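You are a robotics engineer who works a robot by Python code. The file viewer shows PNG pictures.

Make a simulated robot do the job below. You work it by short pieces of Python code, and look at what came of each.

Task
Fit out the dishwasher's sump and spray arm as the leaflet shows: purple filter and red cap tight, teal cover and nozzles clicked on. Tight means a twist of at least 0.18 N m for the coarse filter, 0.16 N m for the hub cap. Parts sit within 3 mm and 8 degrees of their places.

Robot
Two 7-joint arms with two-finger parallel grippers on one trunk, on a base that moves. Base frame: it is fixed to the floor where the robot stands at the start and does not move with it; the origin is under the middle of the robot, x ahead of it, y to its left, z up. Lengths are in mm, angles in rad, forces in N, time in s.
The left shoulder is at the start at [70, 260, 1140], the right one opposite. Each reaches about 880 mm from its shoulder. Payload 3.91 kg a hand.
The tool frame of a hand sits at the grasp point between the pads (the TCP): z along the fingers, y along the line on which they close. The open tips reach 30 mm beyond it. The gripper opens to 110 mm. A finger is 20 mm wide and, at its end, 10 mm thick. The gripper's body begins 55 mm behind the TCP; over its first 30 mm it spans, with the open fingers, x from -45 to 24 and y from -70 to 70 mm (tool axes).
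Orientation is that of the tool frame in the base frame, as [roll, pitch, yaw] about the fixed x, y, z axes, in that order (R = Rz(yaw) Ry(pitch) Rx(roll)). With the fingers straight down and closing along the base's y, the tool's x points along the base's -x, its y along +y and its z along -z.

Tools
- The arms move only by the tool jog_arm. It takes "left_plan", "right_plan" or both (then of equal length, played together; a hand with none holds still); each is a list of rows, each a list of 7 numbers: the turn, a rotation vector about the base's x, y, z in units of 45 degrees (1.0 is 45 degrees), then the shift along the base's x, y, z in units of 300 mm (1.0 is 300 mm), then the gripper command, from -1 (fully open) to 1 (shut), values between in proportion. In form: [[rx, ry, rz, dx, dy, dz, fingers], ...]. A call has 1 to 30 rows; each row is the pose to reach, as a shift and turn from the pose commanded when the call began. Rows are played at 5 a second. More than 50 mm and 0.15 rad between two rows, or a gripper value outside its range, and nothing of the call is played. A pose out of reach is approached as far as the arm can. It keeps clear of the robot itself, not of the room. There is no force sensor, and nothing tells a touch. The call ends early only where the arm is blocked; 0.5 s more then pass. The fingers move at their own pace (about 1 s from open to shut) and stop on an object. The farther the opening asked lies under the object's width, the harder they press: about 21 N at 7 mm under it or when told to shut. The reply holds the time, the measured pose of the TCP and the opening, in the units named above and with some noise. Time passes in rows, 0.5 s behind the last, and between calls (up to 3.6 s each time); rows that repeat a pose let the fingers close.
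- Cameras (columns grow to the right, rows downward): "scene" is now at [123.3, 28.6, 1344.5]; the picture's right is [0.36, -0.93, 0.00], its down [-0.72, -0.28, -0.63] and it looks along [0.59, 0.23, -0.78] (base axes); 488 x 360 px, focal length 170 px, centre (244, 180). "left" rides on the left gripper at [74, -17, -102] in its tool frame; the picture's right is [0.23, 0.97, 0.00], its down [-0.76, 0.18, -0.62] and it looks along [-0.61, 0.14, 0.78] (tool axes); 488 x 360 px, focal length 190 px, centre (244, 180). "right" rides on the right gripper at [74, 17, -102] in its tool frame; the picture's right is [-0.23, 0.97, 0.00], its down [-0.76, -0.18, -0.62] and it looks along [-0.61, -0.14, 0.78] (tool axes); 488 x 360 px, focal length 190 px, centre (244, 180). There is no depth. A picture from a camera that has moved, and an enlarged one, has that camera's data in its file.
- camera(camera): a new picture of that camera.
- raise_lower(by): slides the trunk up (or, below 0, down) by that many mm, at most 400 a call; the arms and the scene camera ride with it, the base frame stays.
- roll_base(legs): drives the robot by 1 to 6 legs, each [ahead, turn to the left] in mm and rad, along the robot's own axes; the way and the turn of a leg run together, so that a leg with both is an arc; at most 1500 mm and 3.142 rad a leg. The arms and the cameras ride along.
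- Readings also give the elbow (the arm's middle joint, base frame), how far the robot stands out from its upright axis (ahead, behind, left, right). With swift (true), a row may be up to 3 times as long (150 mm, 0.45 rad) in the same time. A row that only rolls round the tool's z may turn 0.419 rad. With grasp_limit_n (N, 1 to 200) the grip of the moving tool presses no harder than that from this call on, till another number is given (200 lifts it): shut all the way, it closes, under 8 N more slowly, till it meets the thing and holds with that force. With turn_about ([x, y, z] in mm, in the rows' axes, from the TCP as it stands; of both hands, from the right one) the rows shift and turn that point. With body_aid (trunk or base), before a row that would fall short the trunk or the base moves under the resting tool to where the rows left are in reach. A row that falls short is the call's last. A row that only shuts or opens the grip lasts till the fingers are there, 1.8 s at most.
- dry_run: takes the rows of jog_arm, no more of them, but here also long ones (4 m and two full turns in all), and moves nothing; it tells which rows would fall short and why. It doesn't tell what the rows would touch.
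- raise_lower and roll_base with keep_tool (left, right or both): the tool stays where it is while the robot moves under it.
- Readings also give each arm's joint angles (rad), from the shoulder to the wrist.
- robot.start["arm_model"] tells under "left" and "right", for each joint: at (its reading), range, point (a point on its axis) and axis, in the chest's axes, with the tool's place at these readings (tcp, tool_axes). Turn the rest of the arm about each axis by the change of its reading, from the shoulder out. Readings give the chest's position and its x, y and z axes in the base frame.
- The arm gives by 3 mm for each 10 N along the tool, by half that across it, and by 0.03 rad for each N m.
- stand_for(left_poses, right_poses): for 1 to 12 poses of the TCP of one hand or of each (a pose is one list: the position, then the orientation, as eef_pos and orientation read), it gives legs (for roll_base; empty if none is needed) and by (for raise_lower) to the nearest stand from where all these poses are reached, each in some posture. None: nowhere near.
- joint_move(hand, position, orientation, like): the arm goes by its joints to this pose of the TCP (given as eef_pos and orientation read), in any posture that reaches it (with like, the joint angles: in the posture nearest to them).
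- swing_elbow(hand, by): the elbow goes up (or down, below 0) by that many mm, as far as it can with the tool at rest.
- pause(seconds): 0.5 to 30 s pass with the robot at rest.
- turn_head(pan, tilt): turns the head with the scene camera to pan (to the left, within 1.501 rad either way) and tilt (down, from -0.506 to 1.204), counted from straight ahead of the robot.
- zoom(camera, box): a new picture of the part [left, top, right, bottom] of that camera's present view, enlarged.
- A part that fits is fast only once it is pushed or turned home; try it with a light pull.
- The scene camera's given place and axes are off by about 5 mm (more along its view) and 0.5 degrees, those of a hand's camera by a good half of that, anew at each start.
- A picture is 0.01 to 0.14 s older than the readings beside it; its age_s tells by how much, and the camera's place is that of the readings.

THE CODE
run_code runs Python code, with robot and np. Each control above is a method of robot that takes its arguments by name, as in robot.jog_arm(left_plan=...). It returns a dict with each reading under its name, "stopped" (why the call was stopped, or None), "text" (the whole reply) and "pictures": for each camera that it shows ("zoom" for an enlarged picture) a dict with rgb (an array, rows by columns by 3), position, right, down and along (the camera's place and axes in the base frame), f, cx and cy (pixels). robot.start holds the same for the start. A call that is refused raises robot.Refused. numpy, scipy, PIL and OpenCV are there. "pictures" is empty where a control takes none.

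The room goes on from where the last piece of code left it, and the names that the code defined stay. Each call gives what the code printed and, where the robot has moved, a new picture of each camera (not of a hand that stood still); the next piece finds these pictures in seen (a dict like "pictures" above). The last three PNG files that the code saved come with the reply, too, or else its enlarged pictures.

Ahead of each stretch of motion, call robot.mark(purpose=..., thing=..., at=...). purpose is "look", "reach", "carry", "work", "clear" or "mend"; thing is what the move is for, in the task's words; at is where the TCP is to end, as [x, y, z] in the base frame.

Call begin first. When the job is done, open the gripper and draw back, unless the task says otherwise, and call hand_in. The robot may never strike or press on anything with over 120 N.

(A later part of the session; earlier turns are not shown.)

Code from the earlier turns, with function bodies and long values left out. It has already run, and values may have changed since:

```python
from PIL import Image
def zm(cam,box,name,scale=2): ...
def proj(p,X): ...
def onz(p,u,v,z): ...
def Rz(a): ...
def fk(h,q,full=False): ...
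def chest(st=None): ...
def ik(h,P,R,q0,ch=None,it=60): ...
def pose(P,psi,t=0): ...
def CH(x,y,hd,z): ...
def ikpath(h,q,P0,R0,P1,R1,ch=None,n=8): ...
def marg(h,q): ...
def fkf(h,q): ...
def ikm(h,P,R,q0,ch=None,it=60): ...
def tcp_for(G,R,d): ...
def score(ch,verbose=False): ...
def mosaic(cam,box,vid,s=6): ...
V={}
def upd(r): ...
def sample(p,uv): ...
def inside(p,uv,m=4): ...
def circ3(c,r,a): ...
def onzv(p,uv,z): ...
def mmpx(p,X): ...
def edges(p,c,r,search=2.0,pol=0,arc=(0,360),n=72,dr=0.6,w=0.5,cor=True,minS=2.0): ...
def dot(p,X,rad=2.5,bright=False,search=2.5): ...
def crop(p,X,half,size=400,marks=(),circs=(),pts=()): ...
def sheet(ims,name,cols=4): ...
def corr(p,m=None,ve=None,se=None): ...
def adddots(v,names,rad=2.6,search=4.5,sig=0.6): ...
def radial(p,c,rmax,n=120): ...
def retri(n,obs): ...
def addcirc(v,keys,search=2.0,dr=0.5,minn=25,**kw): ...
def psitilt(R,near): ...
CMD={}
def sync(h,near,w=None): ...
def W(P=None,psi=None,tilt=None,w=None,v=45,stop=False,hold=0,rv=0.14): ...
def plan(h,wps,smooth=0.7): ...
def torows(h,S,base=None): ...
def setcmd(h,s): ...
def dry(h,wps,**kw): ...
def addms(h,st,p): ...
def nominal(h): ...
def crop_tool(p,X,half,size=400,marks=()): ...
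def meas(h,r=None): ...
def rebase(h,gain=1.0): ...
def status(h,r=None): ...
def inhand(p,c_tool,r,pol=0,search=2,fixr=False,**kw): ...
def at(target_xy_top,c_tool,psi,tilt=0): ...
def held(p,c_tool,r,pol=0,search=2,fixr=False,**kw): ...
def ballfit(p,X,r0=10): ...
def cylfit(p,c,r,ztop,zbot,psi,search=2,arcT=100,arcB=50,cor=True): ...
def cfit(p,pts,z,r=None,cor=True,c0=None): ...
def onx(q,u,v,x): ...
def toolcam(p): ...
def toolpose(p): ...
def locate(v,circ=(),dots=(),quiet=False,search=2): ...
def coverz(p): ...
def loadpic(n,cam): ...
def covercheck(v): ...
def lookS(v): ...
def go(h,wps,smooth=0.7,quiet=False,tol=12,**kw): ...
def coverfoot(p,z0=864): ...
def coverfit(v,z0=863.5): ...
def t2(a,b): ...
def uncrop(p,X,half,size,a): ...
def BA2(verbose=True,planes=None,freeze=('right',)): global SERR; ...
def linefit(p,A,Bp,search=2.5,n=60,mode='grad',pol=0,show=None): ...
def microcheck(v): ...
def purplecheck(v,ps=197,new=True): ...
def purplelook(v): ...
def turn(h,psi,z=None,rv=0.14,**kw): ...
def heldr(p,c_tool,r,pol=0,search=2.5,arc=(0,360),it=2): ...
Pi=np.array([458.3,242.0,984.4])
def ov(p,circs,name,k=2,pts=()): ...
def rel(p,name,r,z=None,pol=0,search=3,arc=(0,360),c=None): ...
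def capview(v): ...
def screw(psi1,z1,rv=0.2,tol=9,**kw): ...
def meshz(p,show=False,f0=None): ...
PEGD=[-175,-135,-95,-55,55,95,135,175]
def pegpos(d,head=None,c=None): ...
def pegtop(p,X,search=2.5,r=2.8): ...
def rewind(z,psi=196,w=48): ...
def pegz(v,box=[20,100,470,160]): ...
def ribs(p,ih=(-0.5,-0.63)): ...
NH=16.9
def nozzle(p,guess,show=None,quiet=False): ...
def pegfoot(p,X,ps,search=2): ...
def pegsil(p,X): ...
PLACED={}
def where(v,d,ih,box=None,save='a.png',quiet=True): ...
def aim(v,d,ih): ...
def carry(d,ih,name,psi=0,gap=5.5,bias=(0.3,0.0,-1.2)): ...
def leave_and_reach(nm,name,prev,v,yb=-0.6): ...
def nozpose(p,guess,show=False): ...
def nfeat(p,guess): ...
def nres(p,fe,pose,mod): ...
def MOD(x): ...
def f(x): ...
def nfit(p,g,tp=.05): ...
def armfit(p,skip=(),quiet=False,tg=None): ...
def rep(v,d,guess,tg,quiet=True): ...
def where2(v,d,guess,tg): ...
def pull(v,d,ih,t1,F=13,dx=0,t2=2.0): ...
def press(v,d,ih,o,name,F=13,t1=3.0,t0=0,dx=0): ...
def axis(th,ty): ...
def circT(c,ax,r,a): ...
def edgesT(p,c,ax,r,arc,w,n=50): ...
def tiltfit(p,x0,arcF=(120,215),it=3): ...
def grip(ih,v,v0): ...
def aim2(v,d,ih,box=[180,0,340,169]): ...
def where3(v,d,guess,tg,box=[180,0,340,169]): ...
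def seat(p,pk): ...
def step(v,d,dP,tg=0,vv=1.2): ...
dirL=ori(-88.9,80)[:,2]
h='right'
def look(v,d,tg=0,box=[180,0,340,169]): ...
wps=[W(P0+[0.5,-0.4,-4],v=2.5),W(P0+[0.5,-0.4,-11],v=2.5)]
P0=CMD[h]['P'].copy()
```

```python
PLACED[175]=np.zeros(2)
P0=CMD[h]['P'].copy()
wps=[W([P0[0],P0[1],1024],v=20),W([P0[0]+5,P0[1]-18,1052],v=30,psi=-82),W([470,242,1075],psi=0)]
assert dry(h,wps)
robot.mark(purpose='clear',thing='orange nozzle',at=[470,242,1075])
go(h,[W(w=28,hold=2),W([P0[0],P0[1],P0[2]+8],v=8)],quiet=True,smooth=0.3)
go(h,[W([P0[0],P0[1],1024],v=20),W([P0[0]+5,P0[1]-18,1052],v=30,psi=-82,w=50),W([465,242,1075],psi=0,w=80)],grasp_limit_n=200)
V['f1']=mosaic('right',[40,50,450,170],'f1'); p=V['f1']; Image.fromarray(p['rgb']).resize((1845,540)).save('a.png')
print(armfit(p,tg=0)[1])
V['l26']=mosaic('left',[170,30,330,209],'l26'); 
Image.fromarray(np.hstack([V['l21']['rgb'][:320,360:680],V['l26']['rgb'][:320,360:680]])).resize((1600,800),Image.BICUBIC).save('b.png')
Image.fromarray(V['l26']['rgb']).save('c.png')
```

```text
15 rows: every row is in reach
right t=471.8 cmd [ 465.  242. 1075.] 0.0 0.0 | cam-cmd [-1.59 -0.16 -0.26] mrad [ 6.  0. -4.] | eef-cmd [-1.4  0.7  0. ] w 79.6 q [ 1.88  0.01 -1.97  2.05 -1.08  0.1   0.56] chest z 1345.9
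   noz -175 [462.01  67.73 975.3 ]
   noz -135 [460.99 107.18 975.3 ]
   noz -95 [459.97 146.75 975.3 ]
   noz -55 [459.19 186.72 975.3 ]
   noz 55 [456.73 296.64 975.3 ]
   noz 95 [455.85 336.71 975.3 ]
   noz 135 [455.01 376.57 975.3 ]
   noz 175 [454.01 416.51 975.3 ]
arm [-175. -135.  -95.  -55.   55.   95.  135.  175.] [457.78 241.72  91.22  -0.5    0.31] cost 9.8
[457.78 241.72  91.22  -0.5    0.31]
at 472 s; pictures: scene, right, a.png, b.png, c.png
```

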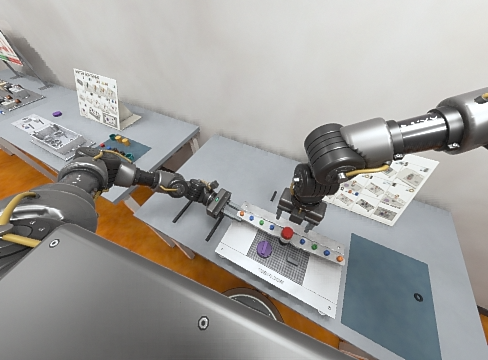

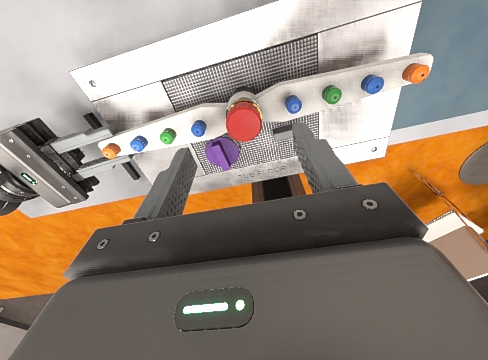

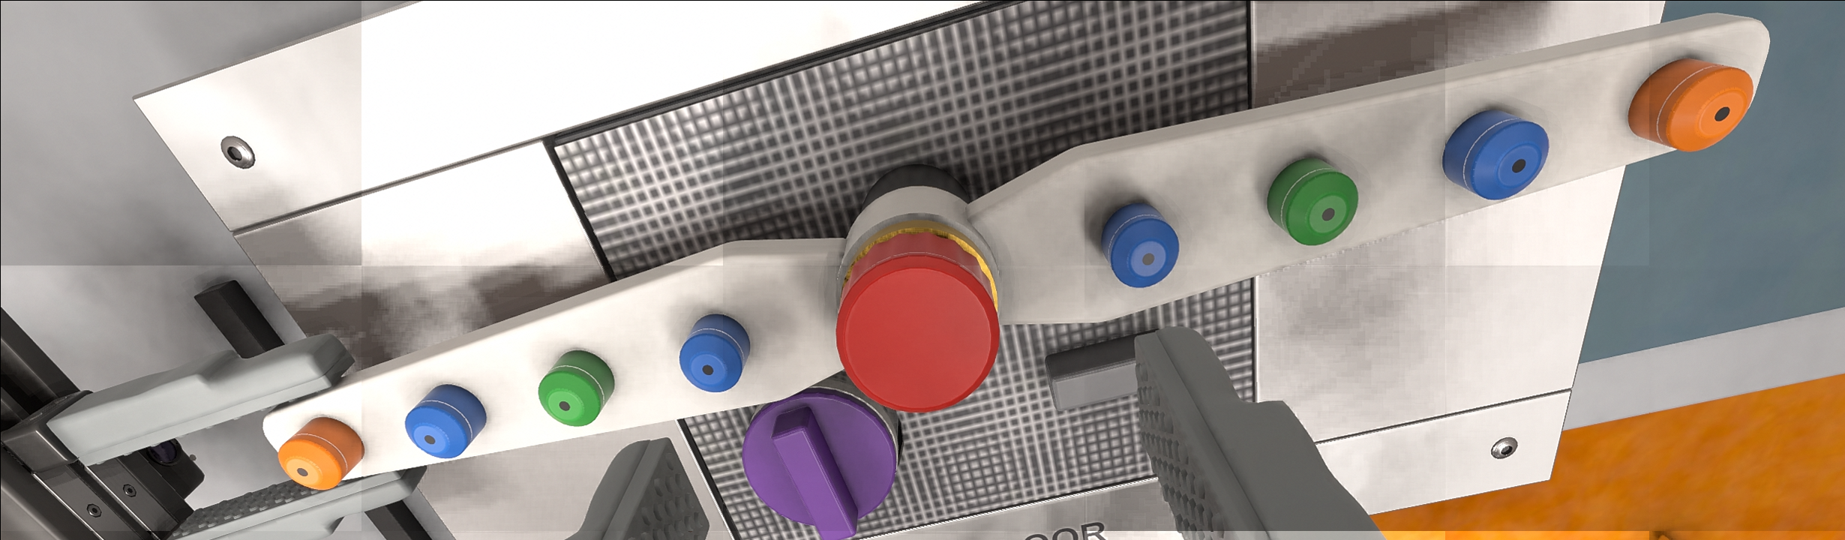

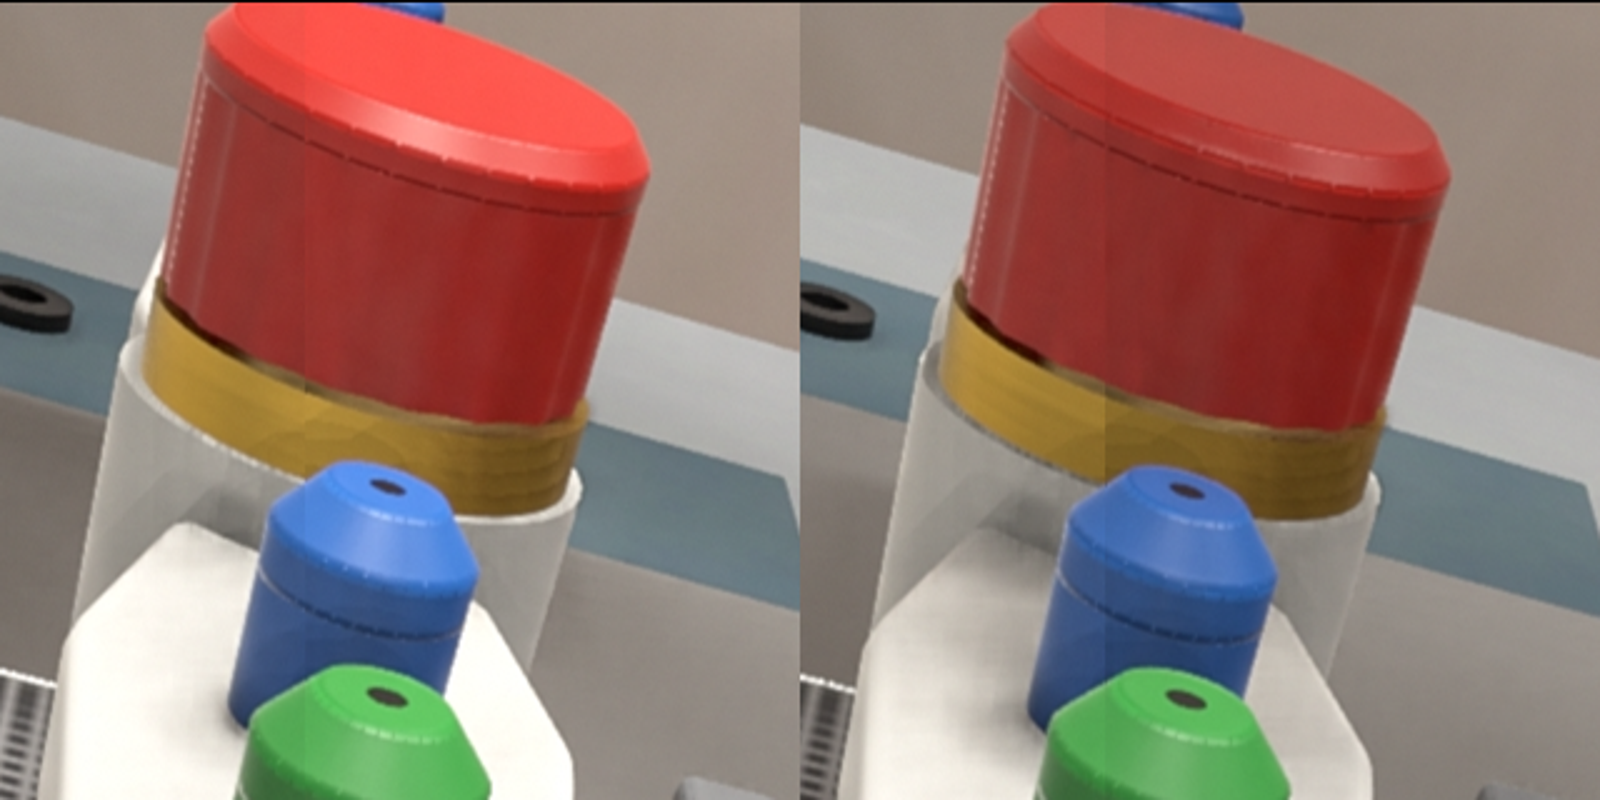

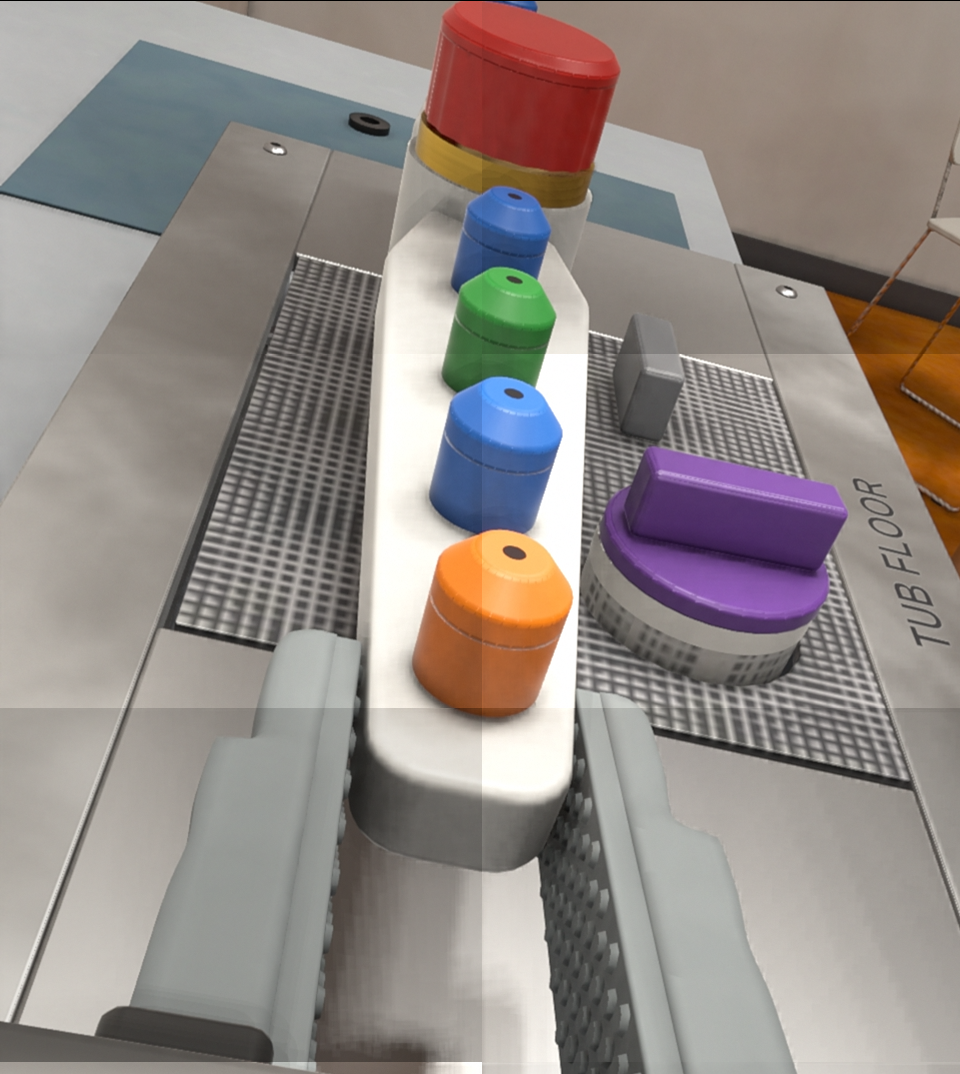

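```python
def capphase(p,show=False):
    q=corr(p); c=np.array([Pi[0],Pi[1],987.0]); e=edges(p,c,19.1,search=3,dr=.1,w=.35); x,err,n=cfit(p,e,987.0,r=19.1,c0=c)
    a0=np.arctan2(q['position'][1]-x[1],q['position'][0]-x[0]); a=a0+np.radians(np.linspace(-45,45,181)); t=np.linspace(17.2,21,150)
    X=np.stack([x[0]+np.outer(np.cos(a),t),x[1]+np.outer(np.sin(a),t),np.full((len(a),len(t)),970.9)],-1)
    I=sample(p,proj(q,X)); f=I[...,0]-1.55*I[...,1]+0.6*I[...,2]; f=f/np.median(f[:,:15],axis=1,keepdims=True)
    r=t[0]+(np.clip((f-.3)/.4,0,1)).sum(1)*(t[1]-t[0]); r=r-np.polyval(np.polyfit(a-a0,r,2),a-a0); z=(r*np.exp(1j*16*a)).mean()
    # straighten the rim for the eye
    aa=np.radians(np.linspace(-70,70,560)); tt=np.linspace(21.5,12,90); X=np.stack([x[0]+np.outer(tt,np.cos(aa)),x[1]+np.outer(tt,np.sin(aa)),np.full((len(tt),len(aa)),970.9)],-1)
    return round(float(np.degrees(np.angle(z))/16),1),round(float(abs(z)),3),np.clip(sample(p,proj(q,X)),0,255).astype(np.uint8)
ims=[]
for v in('r93','n3','n12','n18','n23','n28','n41','n43','f1'):
    try: o=capphase(V[v]); print(v,o[:2]); ims.append(o[2])
    except Exception as e: print(v,e)
Image.fromarray(np.vstack(ims)).resize((1120,180*len(ims)//1),Image.BICUBIC).save('a.png')
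def topview(p,c,half=36,g=.12):
    xs=np.arange(-half,half,g); X,Y=np.meshgrid(xs,xs); return np.clip(sample(p,proj(corr(p),np.stack([c[0]-Y,c[1]-X,np.full_like(X,c[2])],-1))),0,255).astype(np.uint8)
sheet([topview(V[v],[392.6,292,934.5]) for v in('r52','f1')],'b.png',2)
```

```text
r93 (-1.9, 0.057)
n3 (5.1, 0.064)
n12 (-3.1, 0.066)
n18 (7.2, 0.021)
n23 (-4.8, 0.057)
n28 (10.1, 0.012)
n41 (8.3, 0.081)
n43 (6.0, 0.014)
f1 (1.2, 0.066)
at 472 s; pictures: a.png, b.png
```

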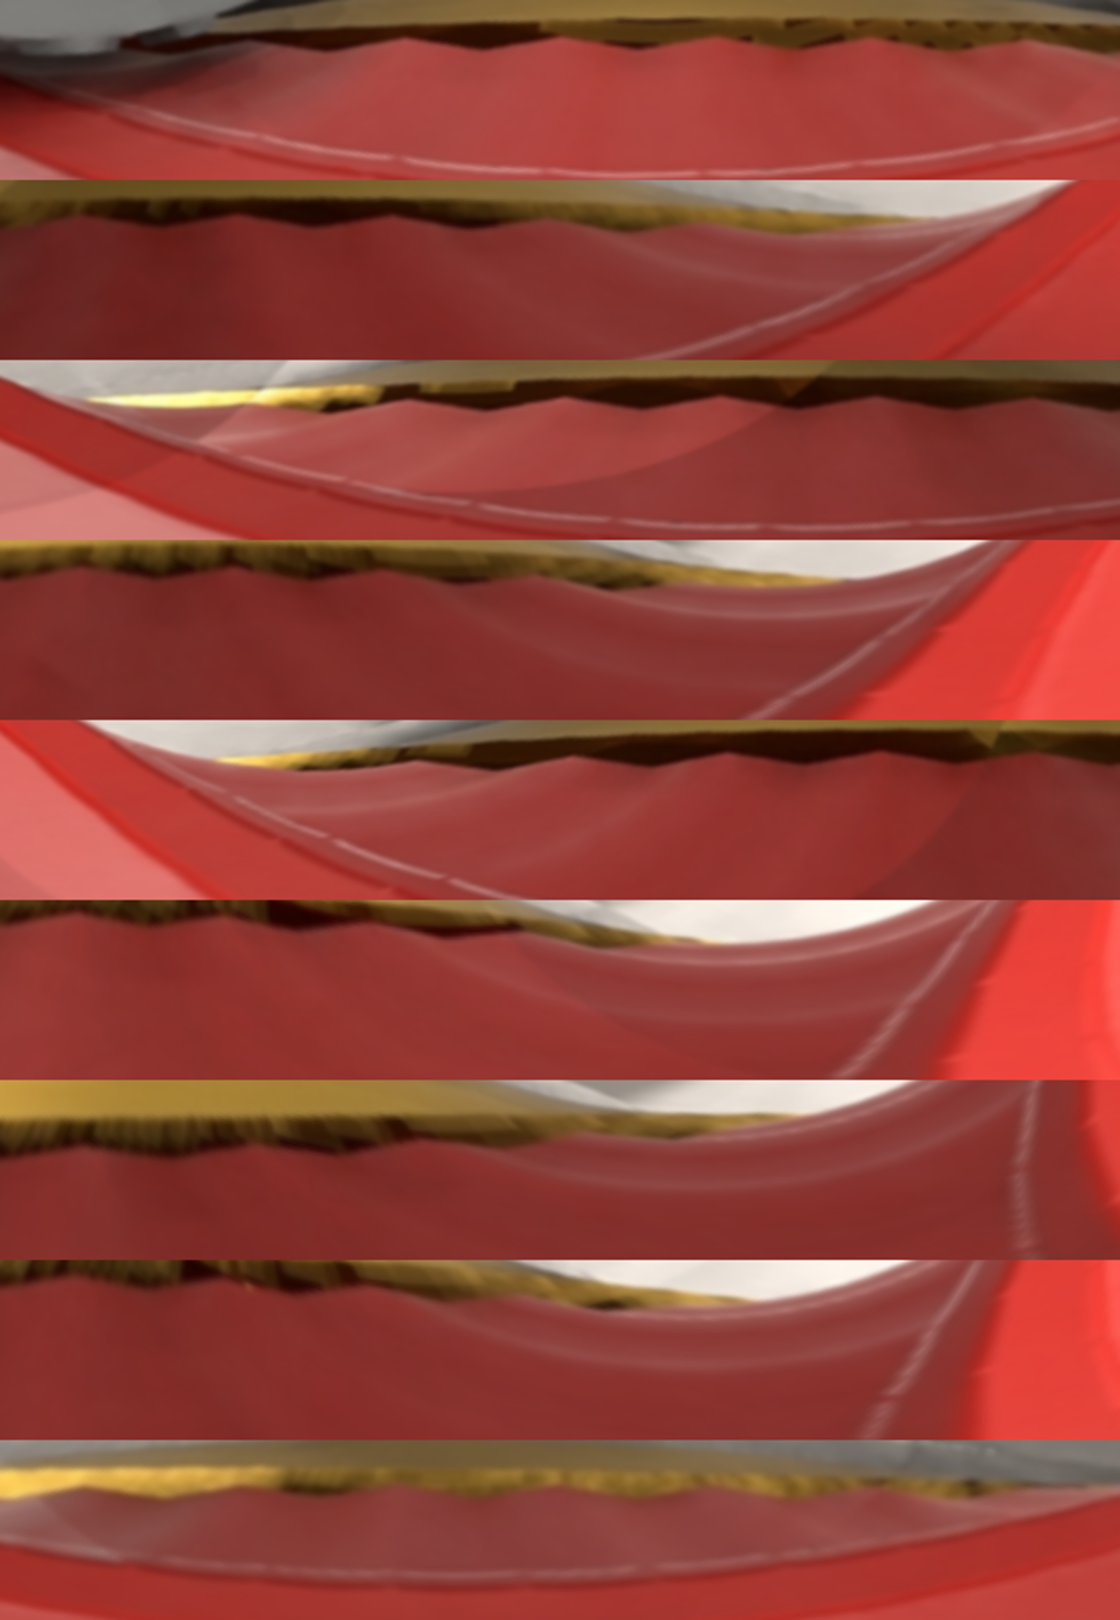

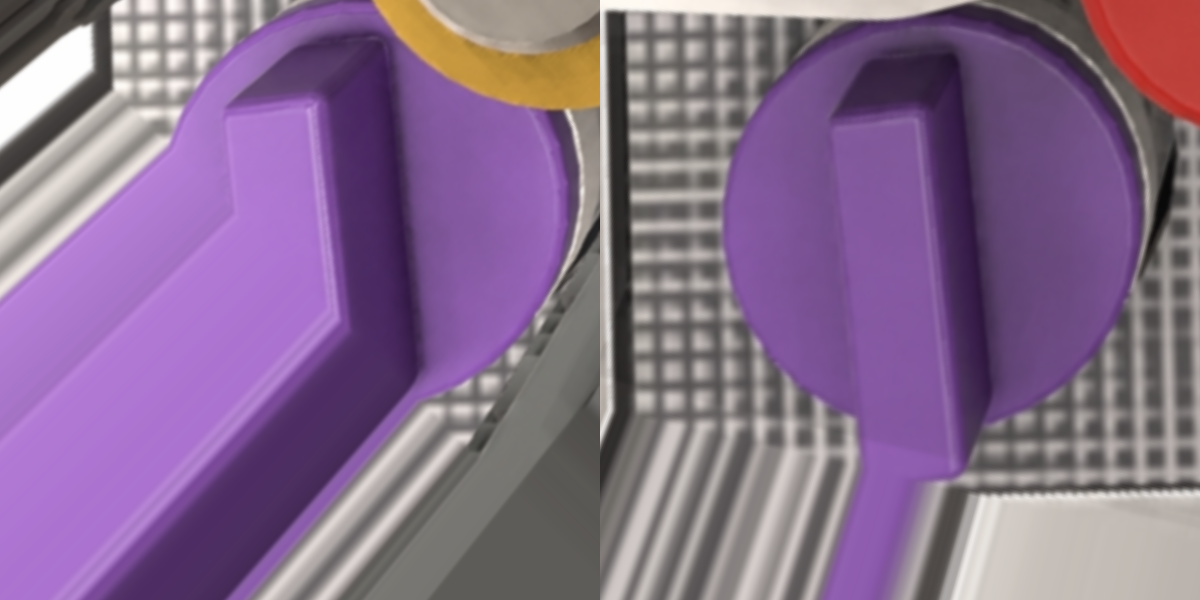

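```python
h='left'; P0=CMD[h]['P'].copy()
wps=[W(P0-dirL*12,v=8,w=56),W(P0-dirL*55,v=20,w=80),W([455,600,1050],tilt=55,w=100)]
assert dry(h,wps)
robot.mark(purpose='clear',thing='spray arm',at=[455,600,1050])
go(h,[W(w=50,hold=2)]+wps,smooth=0.5)
h='right'
wps=[W([490,120,1100],w=100),W([505,-90,1100])]
assert dry(h,wps)
robot.mark(purpose='clear',thing='spray arm',at=[505,-90,1100])
go(h,wps)
V['f2']=mosaic('scene',[205,185,365,325],'f2'); Image.fromarray(V['f2']['rgb']).save('a.png')
s_=V['f2']; qs=corr(s_); X=[]
for d in PEGD:
    c=pegpos(d)+[0,0,NH-10]; uv=dot(s_,c,rad=2.6,search=5)
    if uv is not None: X.append(np.r_[d,onz(qs,uv[0],uv[1],c[2])[:2]])
X=np.array(X); k=np.polyfit(X[:,0],X[:,1:],1); print(len(X),'heading',np.degrees(np.arctan2(k[0][1],k[0][0])),k[1],np.abs(X[:,1:]-X[:,:1]*k[0]-k[1]).max())
r=robot.camera(camera='scene'); Image.fromarray(r['pictures']['scene']['rgb'].astype(np.uint8)).resize((976,720),Image.BICUBIC).save('b.png')
zm('scene',[305,125,445,228],'c.png',3)
```

```text
9 rows: every row is in reach
left t=475.4 cmd [ 455.  600. 1050.] -88.9 55.0 | cam-cmd [1.45 0.99 0.77] mrad [-0.  0.  0.] | eef-cmd [0.8 0.2 0.5] w 100.6 q [ 1.54  1.21 -1.98  1.79 -0.63  0.73 -2.51] chest z 1345.9
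10 rows: every row is in reach
right t=477.9 cmd [ 505.  -90. 1100.] 0.0 0.0 | cam-cmd [-2.11  1.47  0.46] mrad [-2. -0. -6.] | eef-cmd [-3.2  1.4  1.1] w 99.9 q [ 2.12  0.95 -2.26  2.31 -1.2   0.08 -0.18] chest z 1341.1
8 heading 91.16576449791037 [458.51 242.04] 0.24099121446056415
at 478 s; pictures: scene, right, left, a.png, b.png, c.png
```

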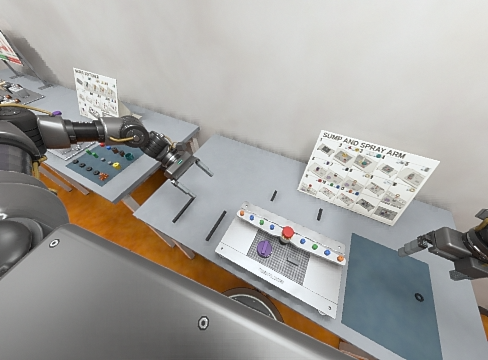

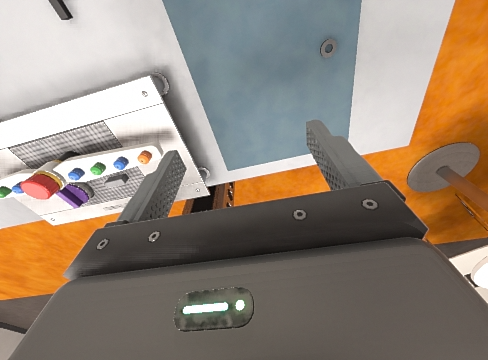

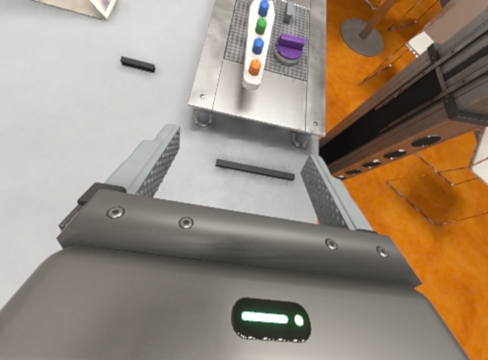

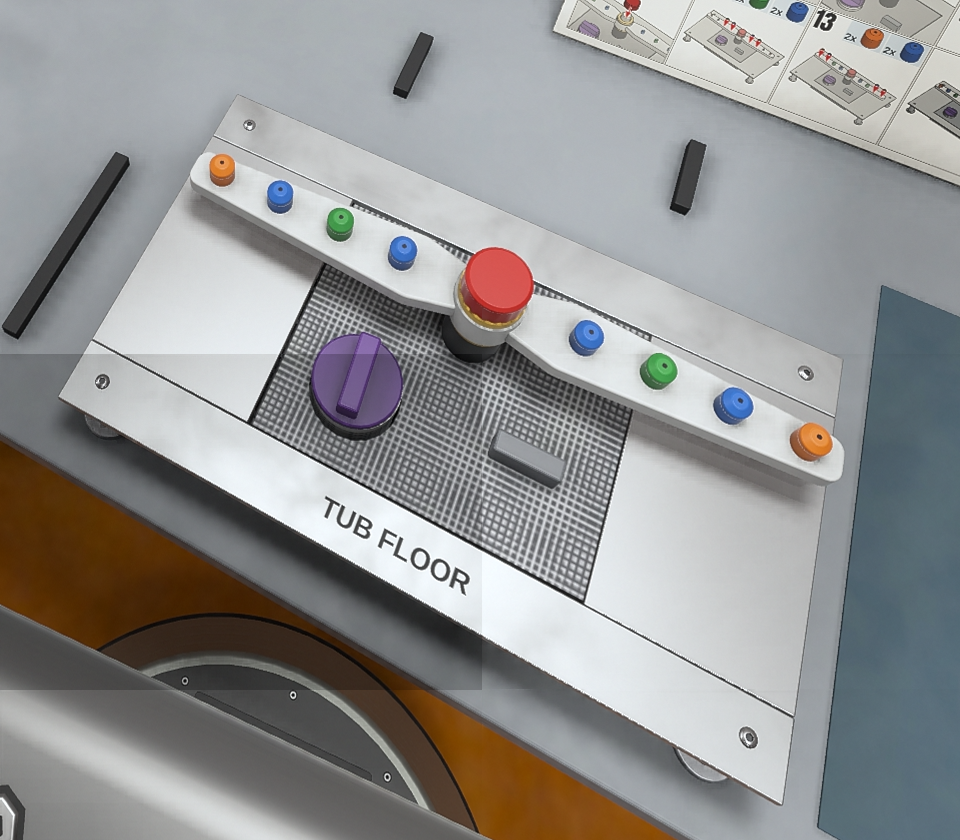

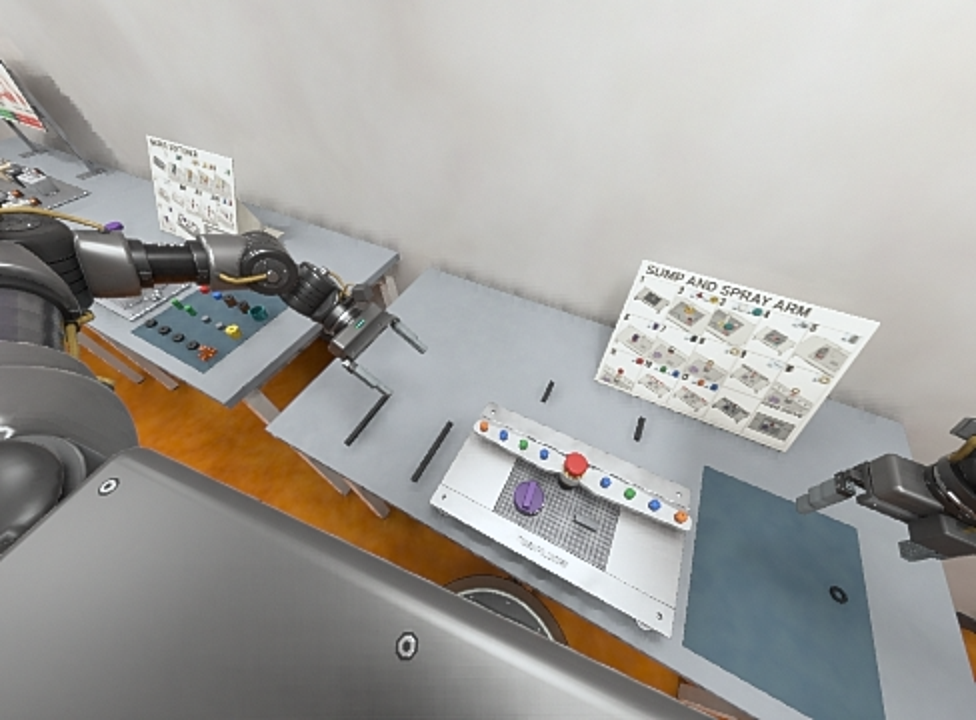

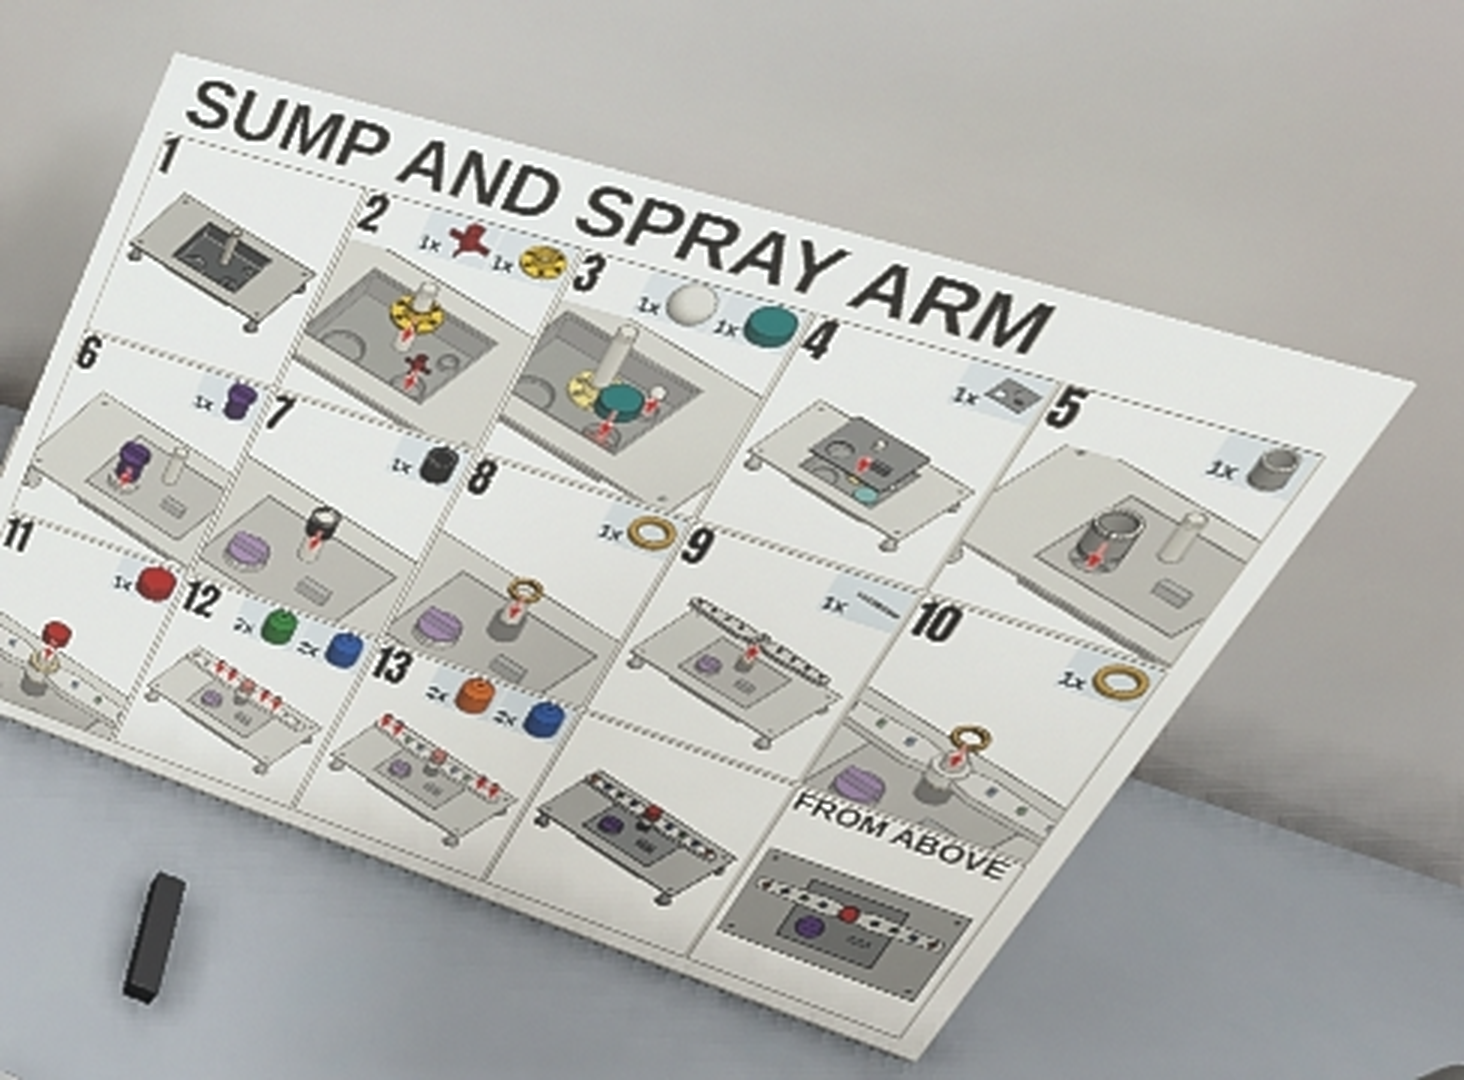

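Request:
hand_in()

```text
Handed in.
```

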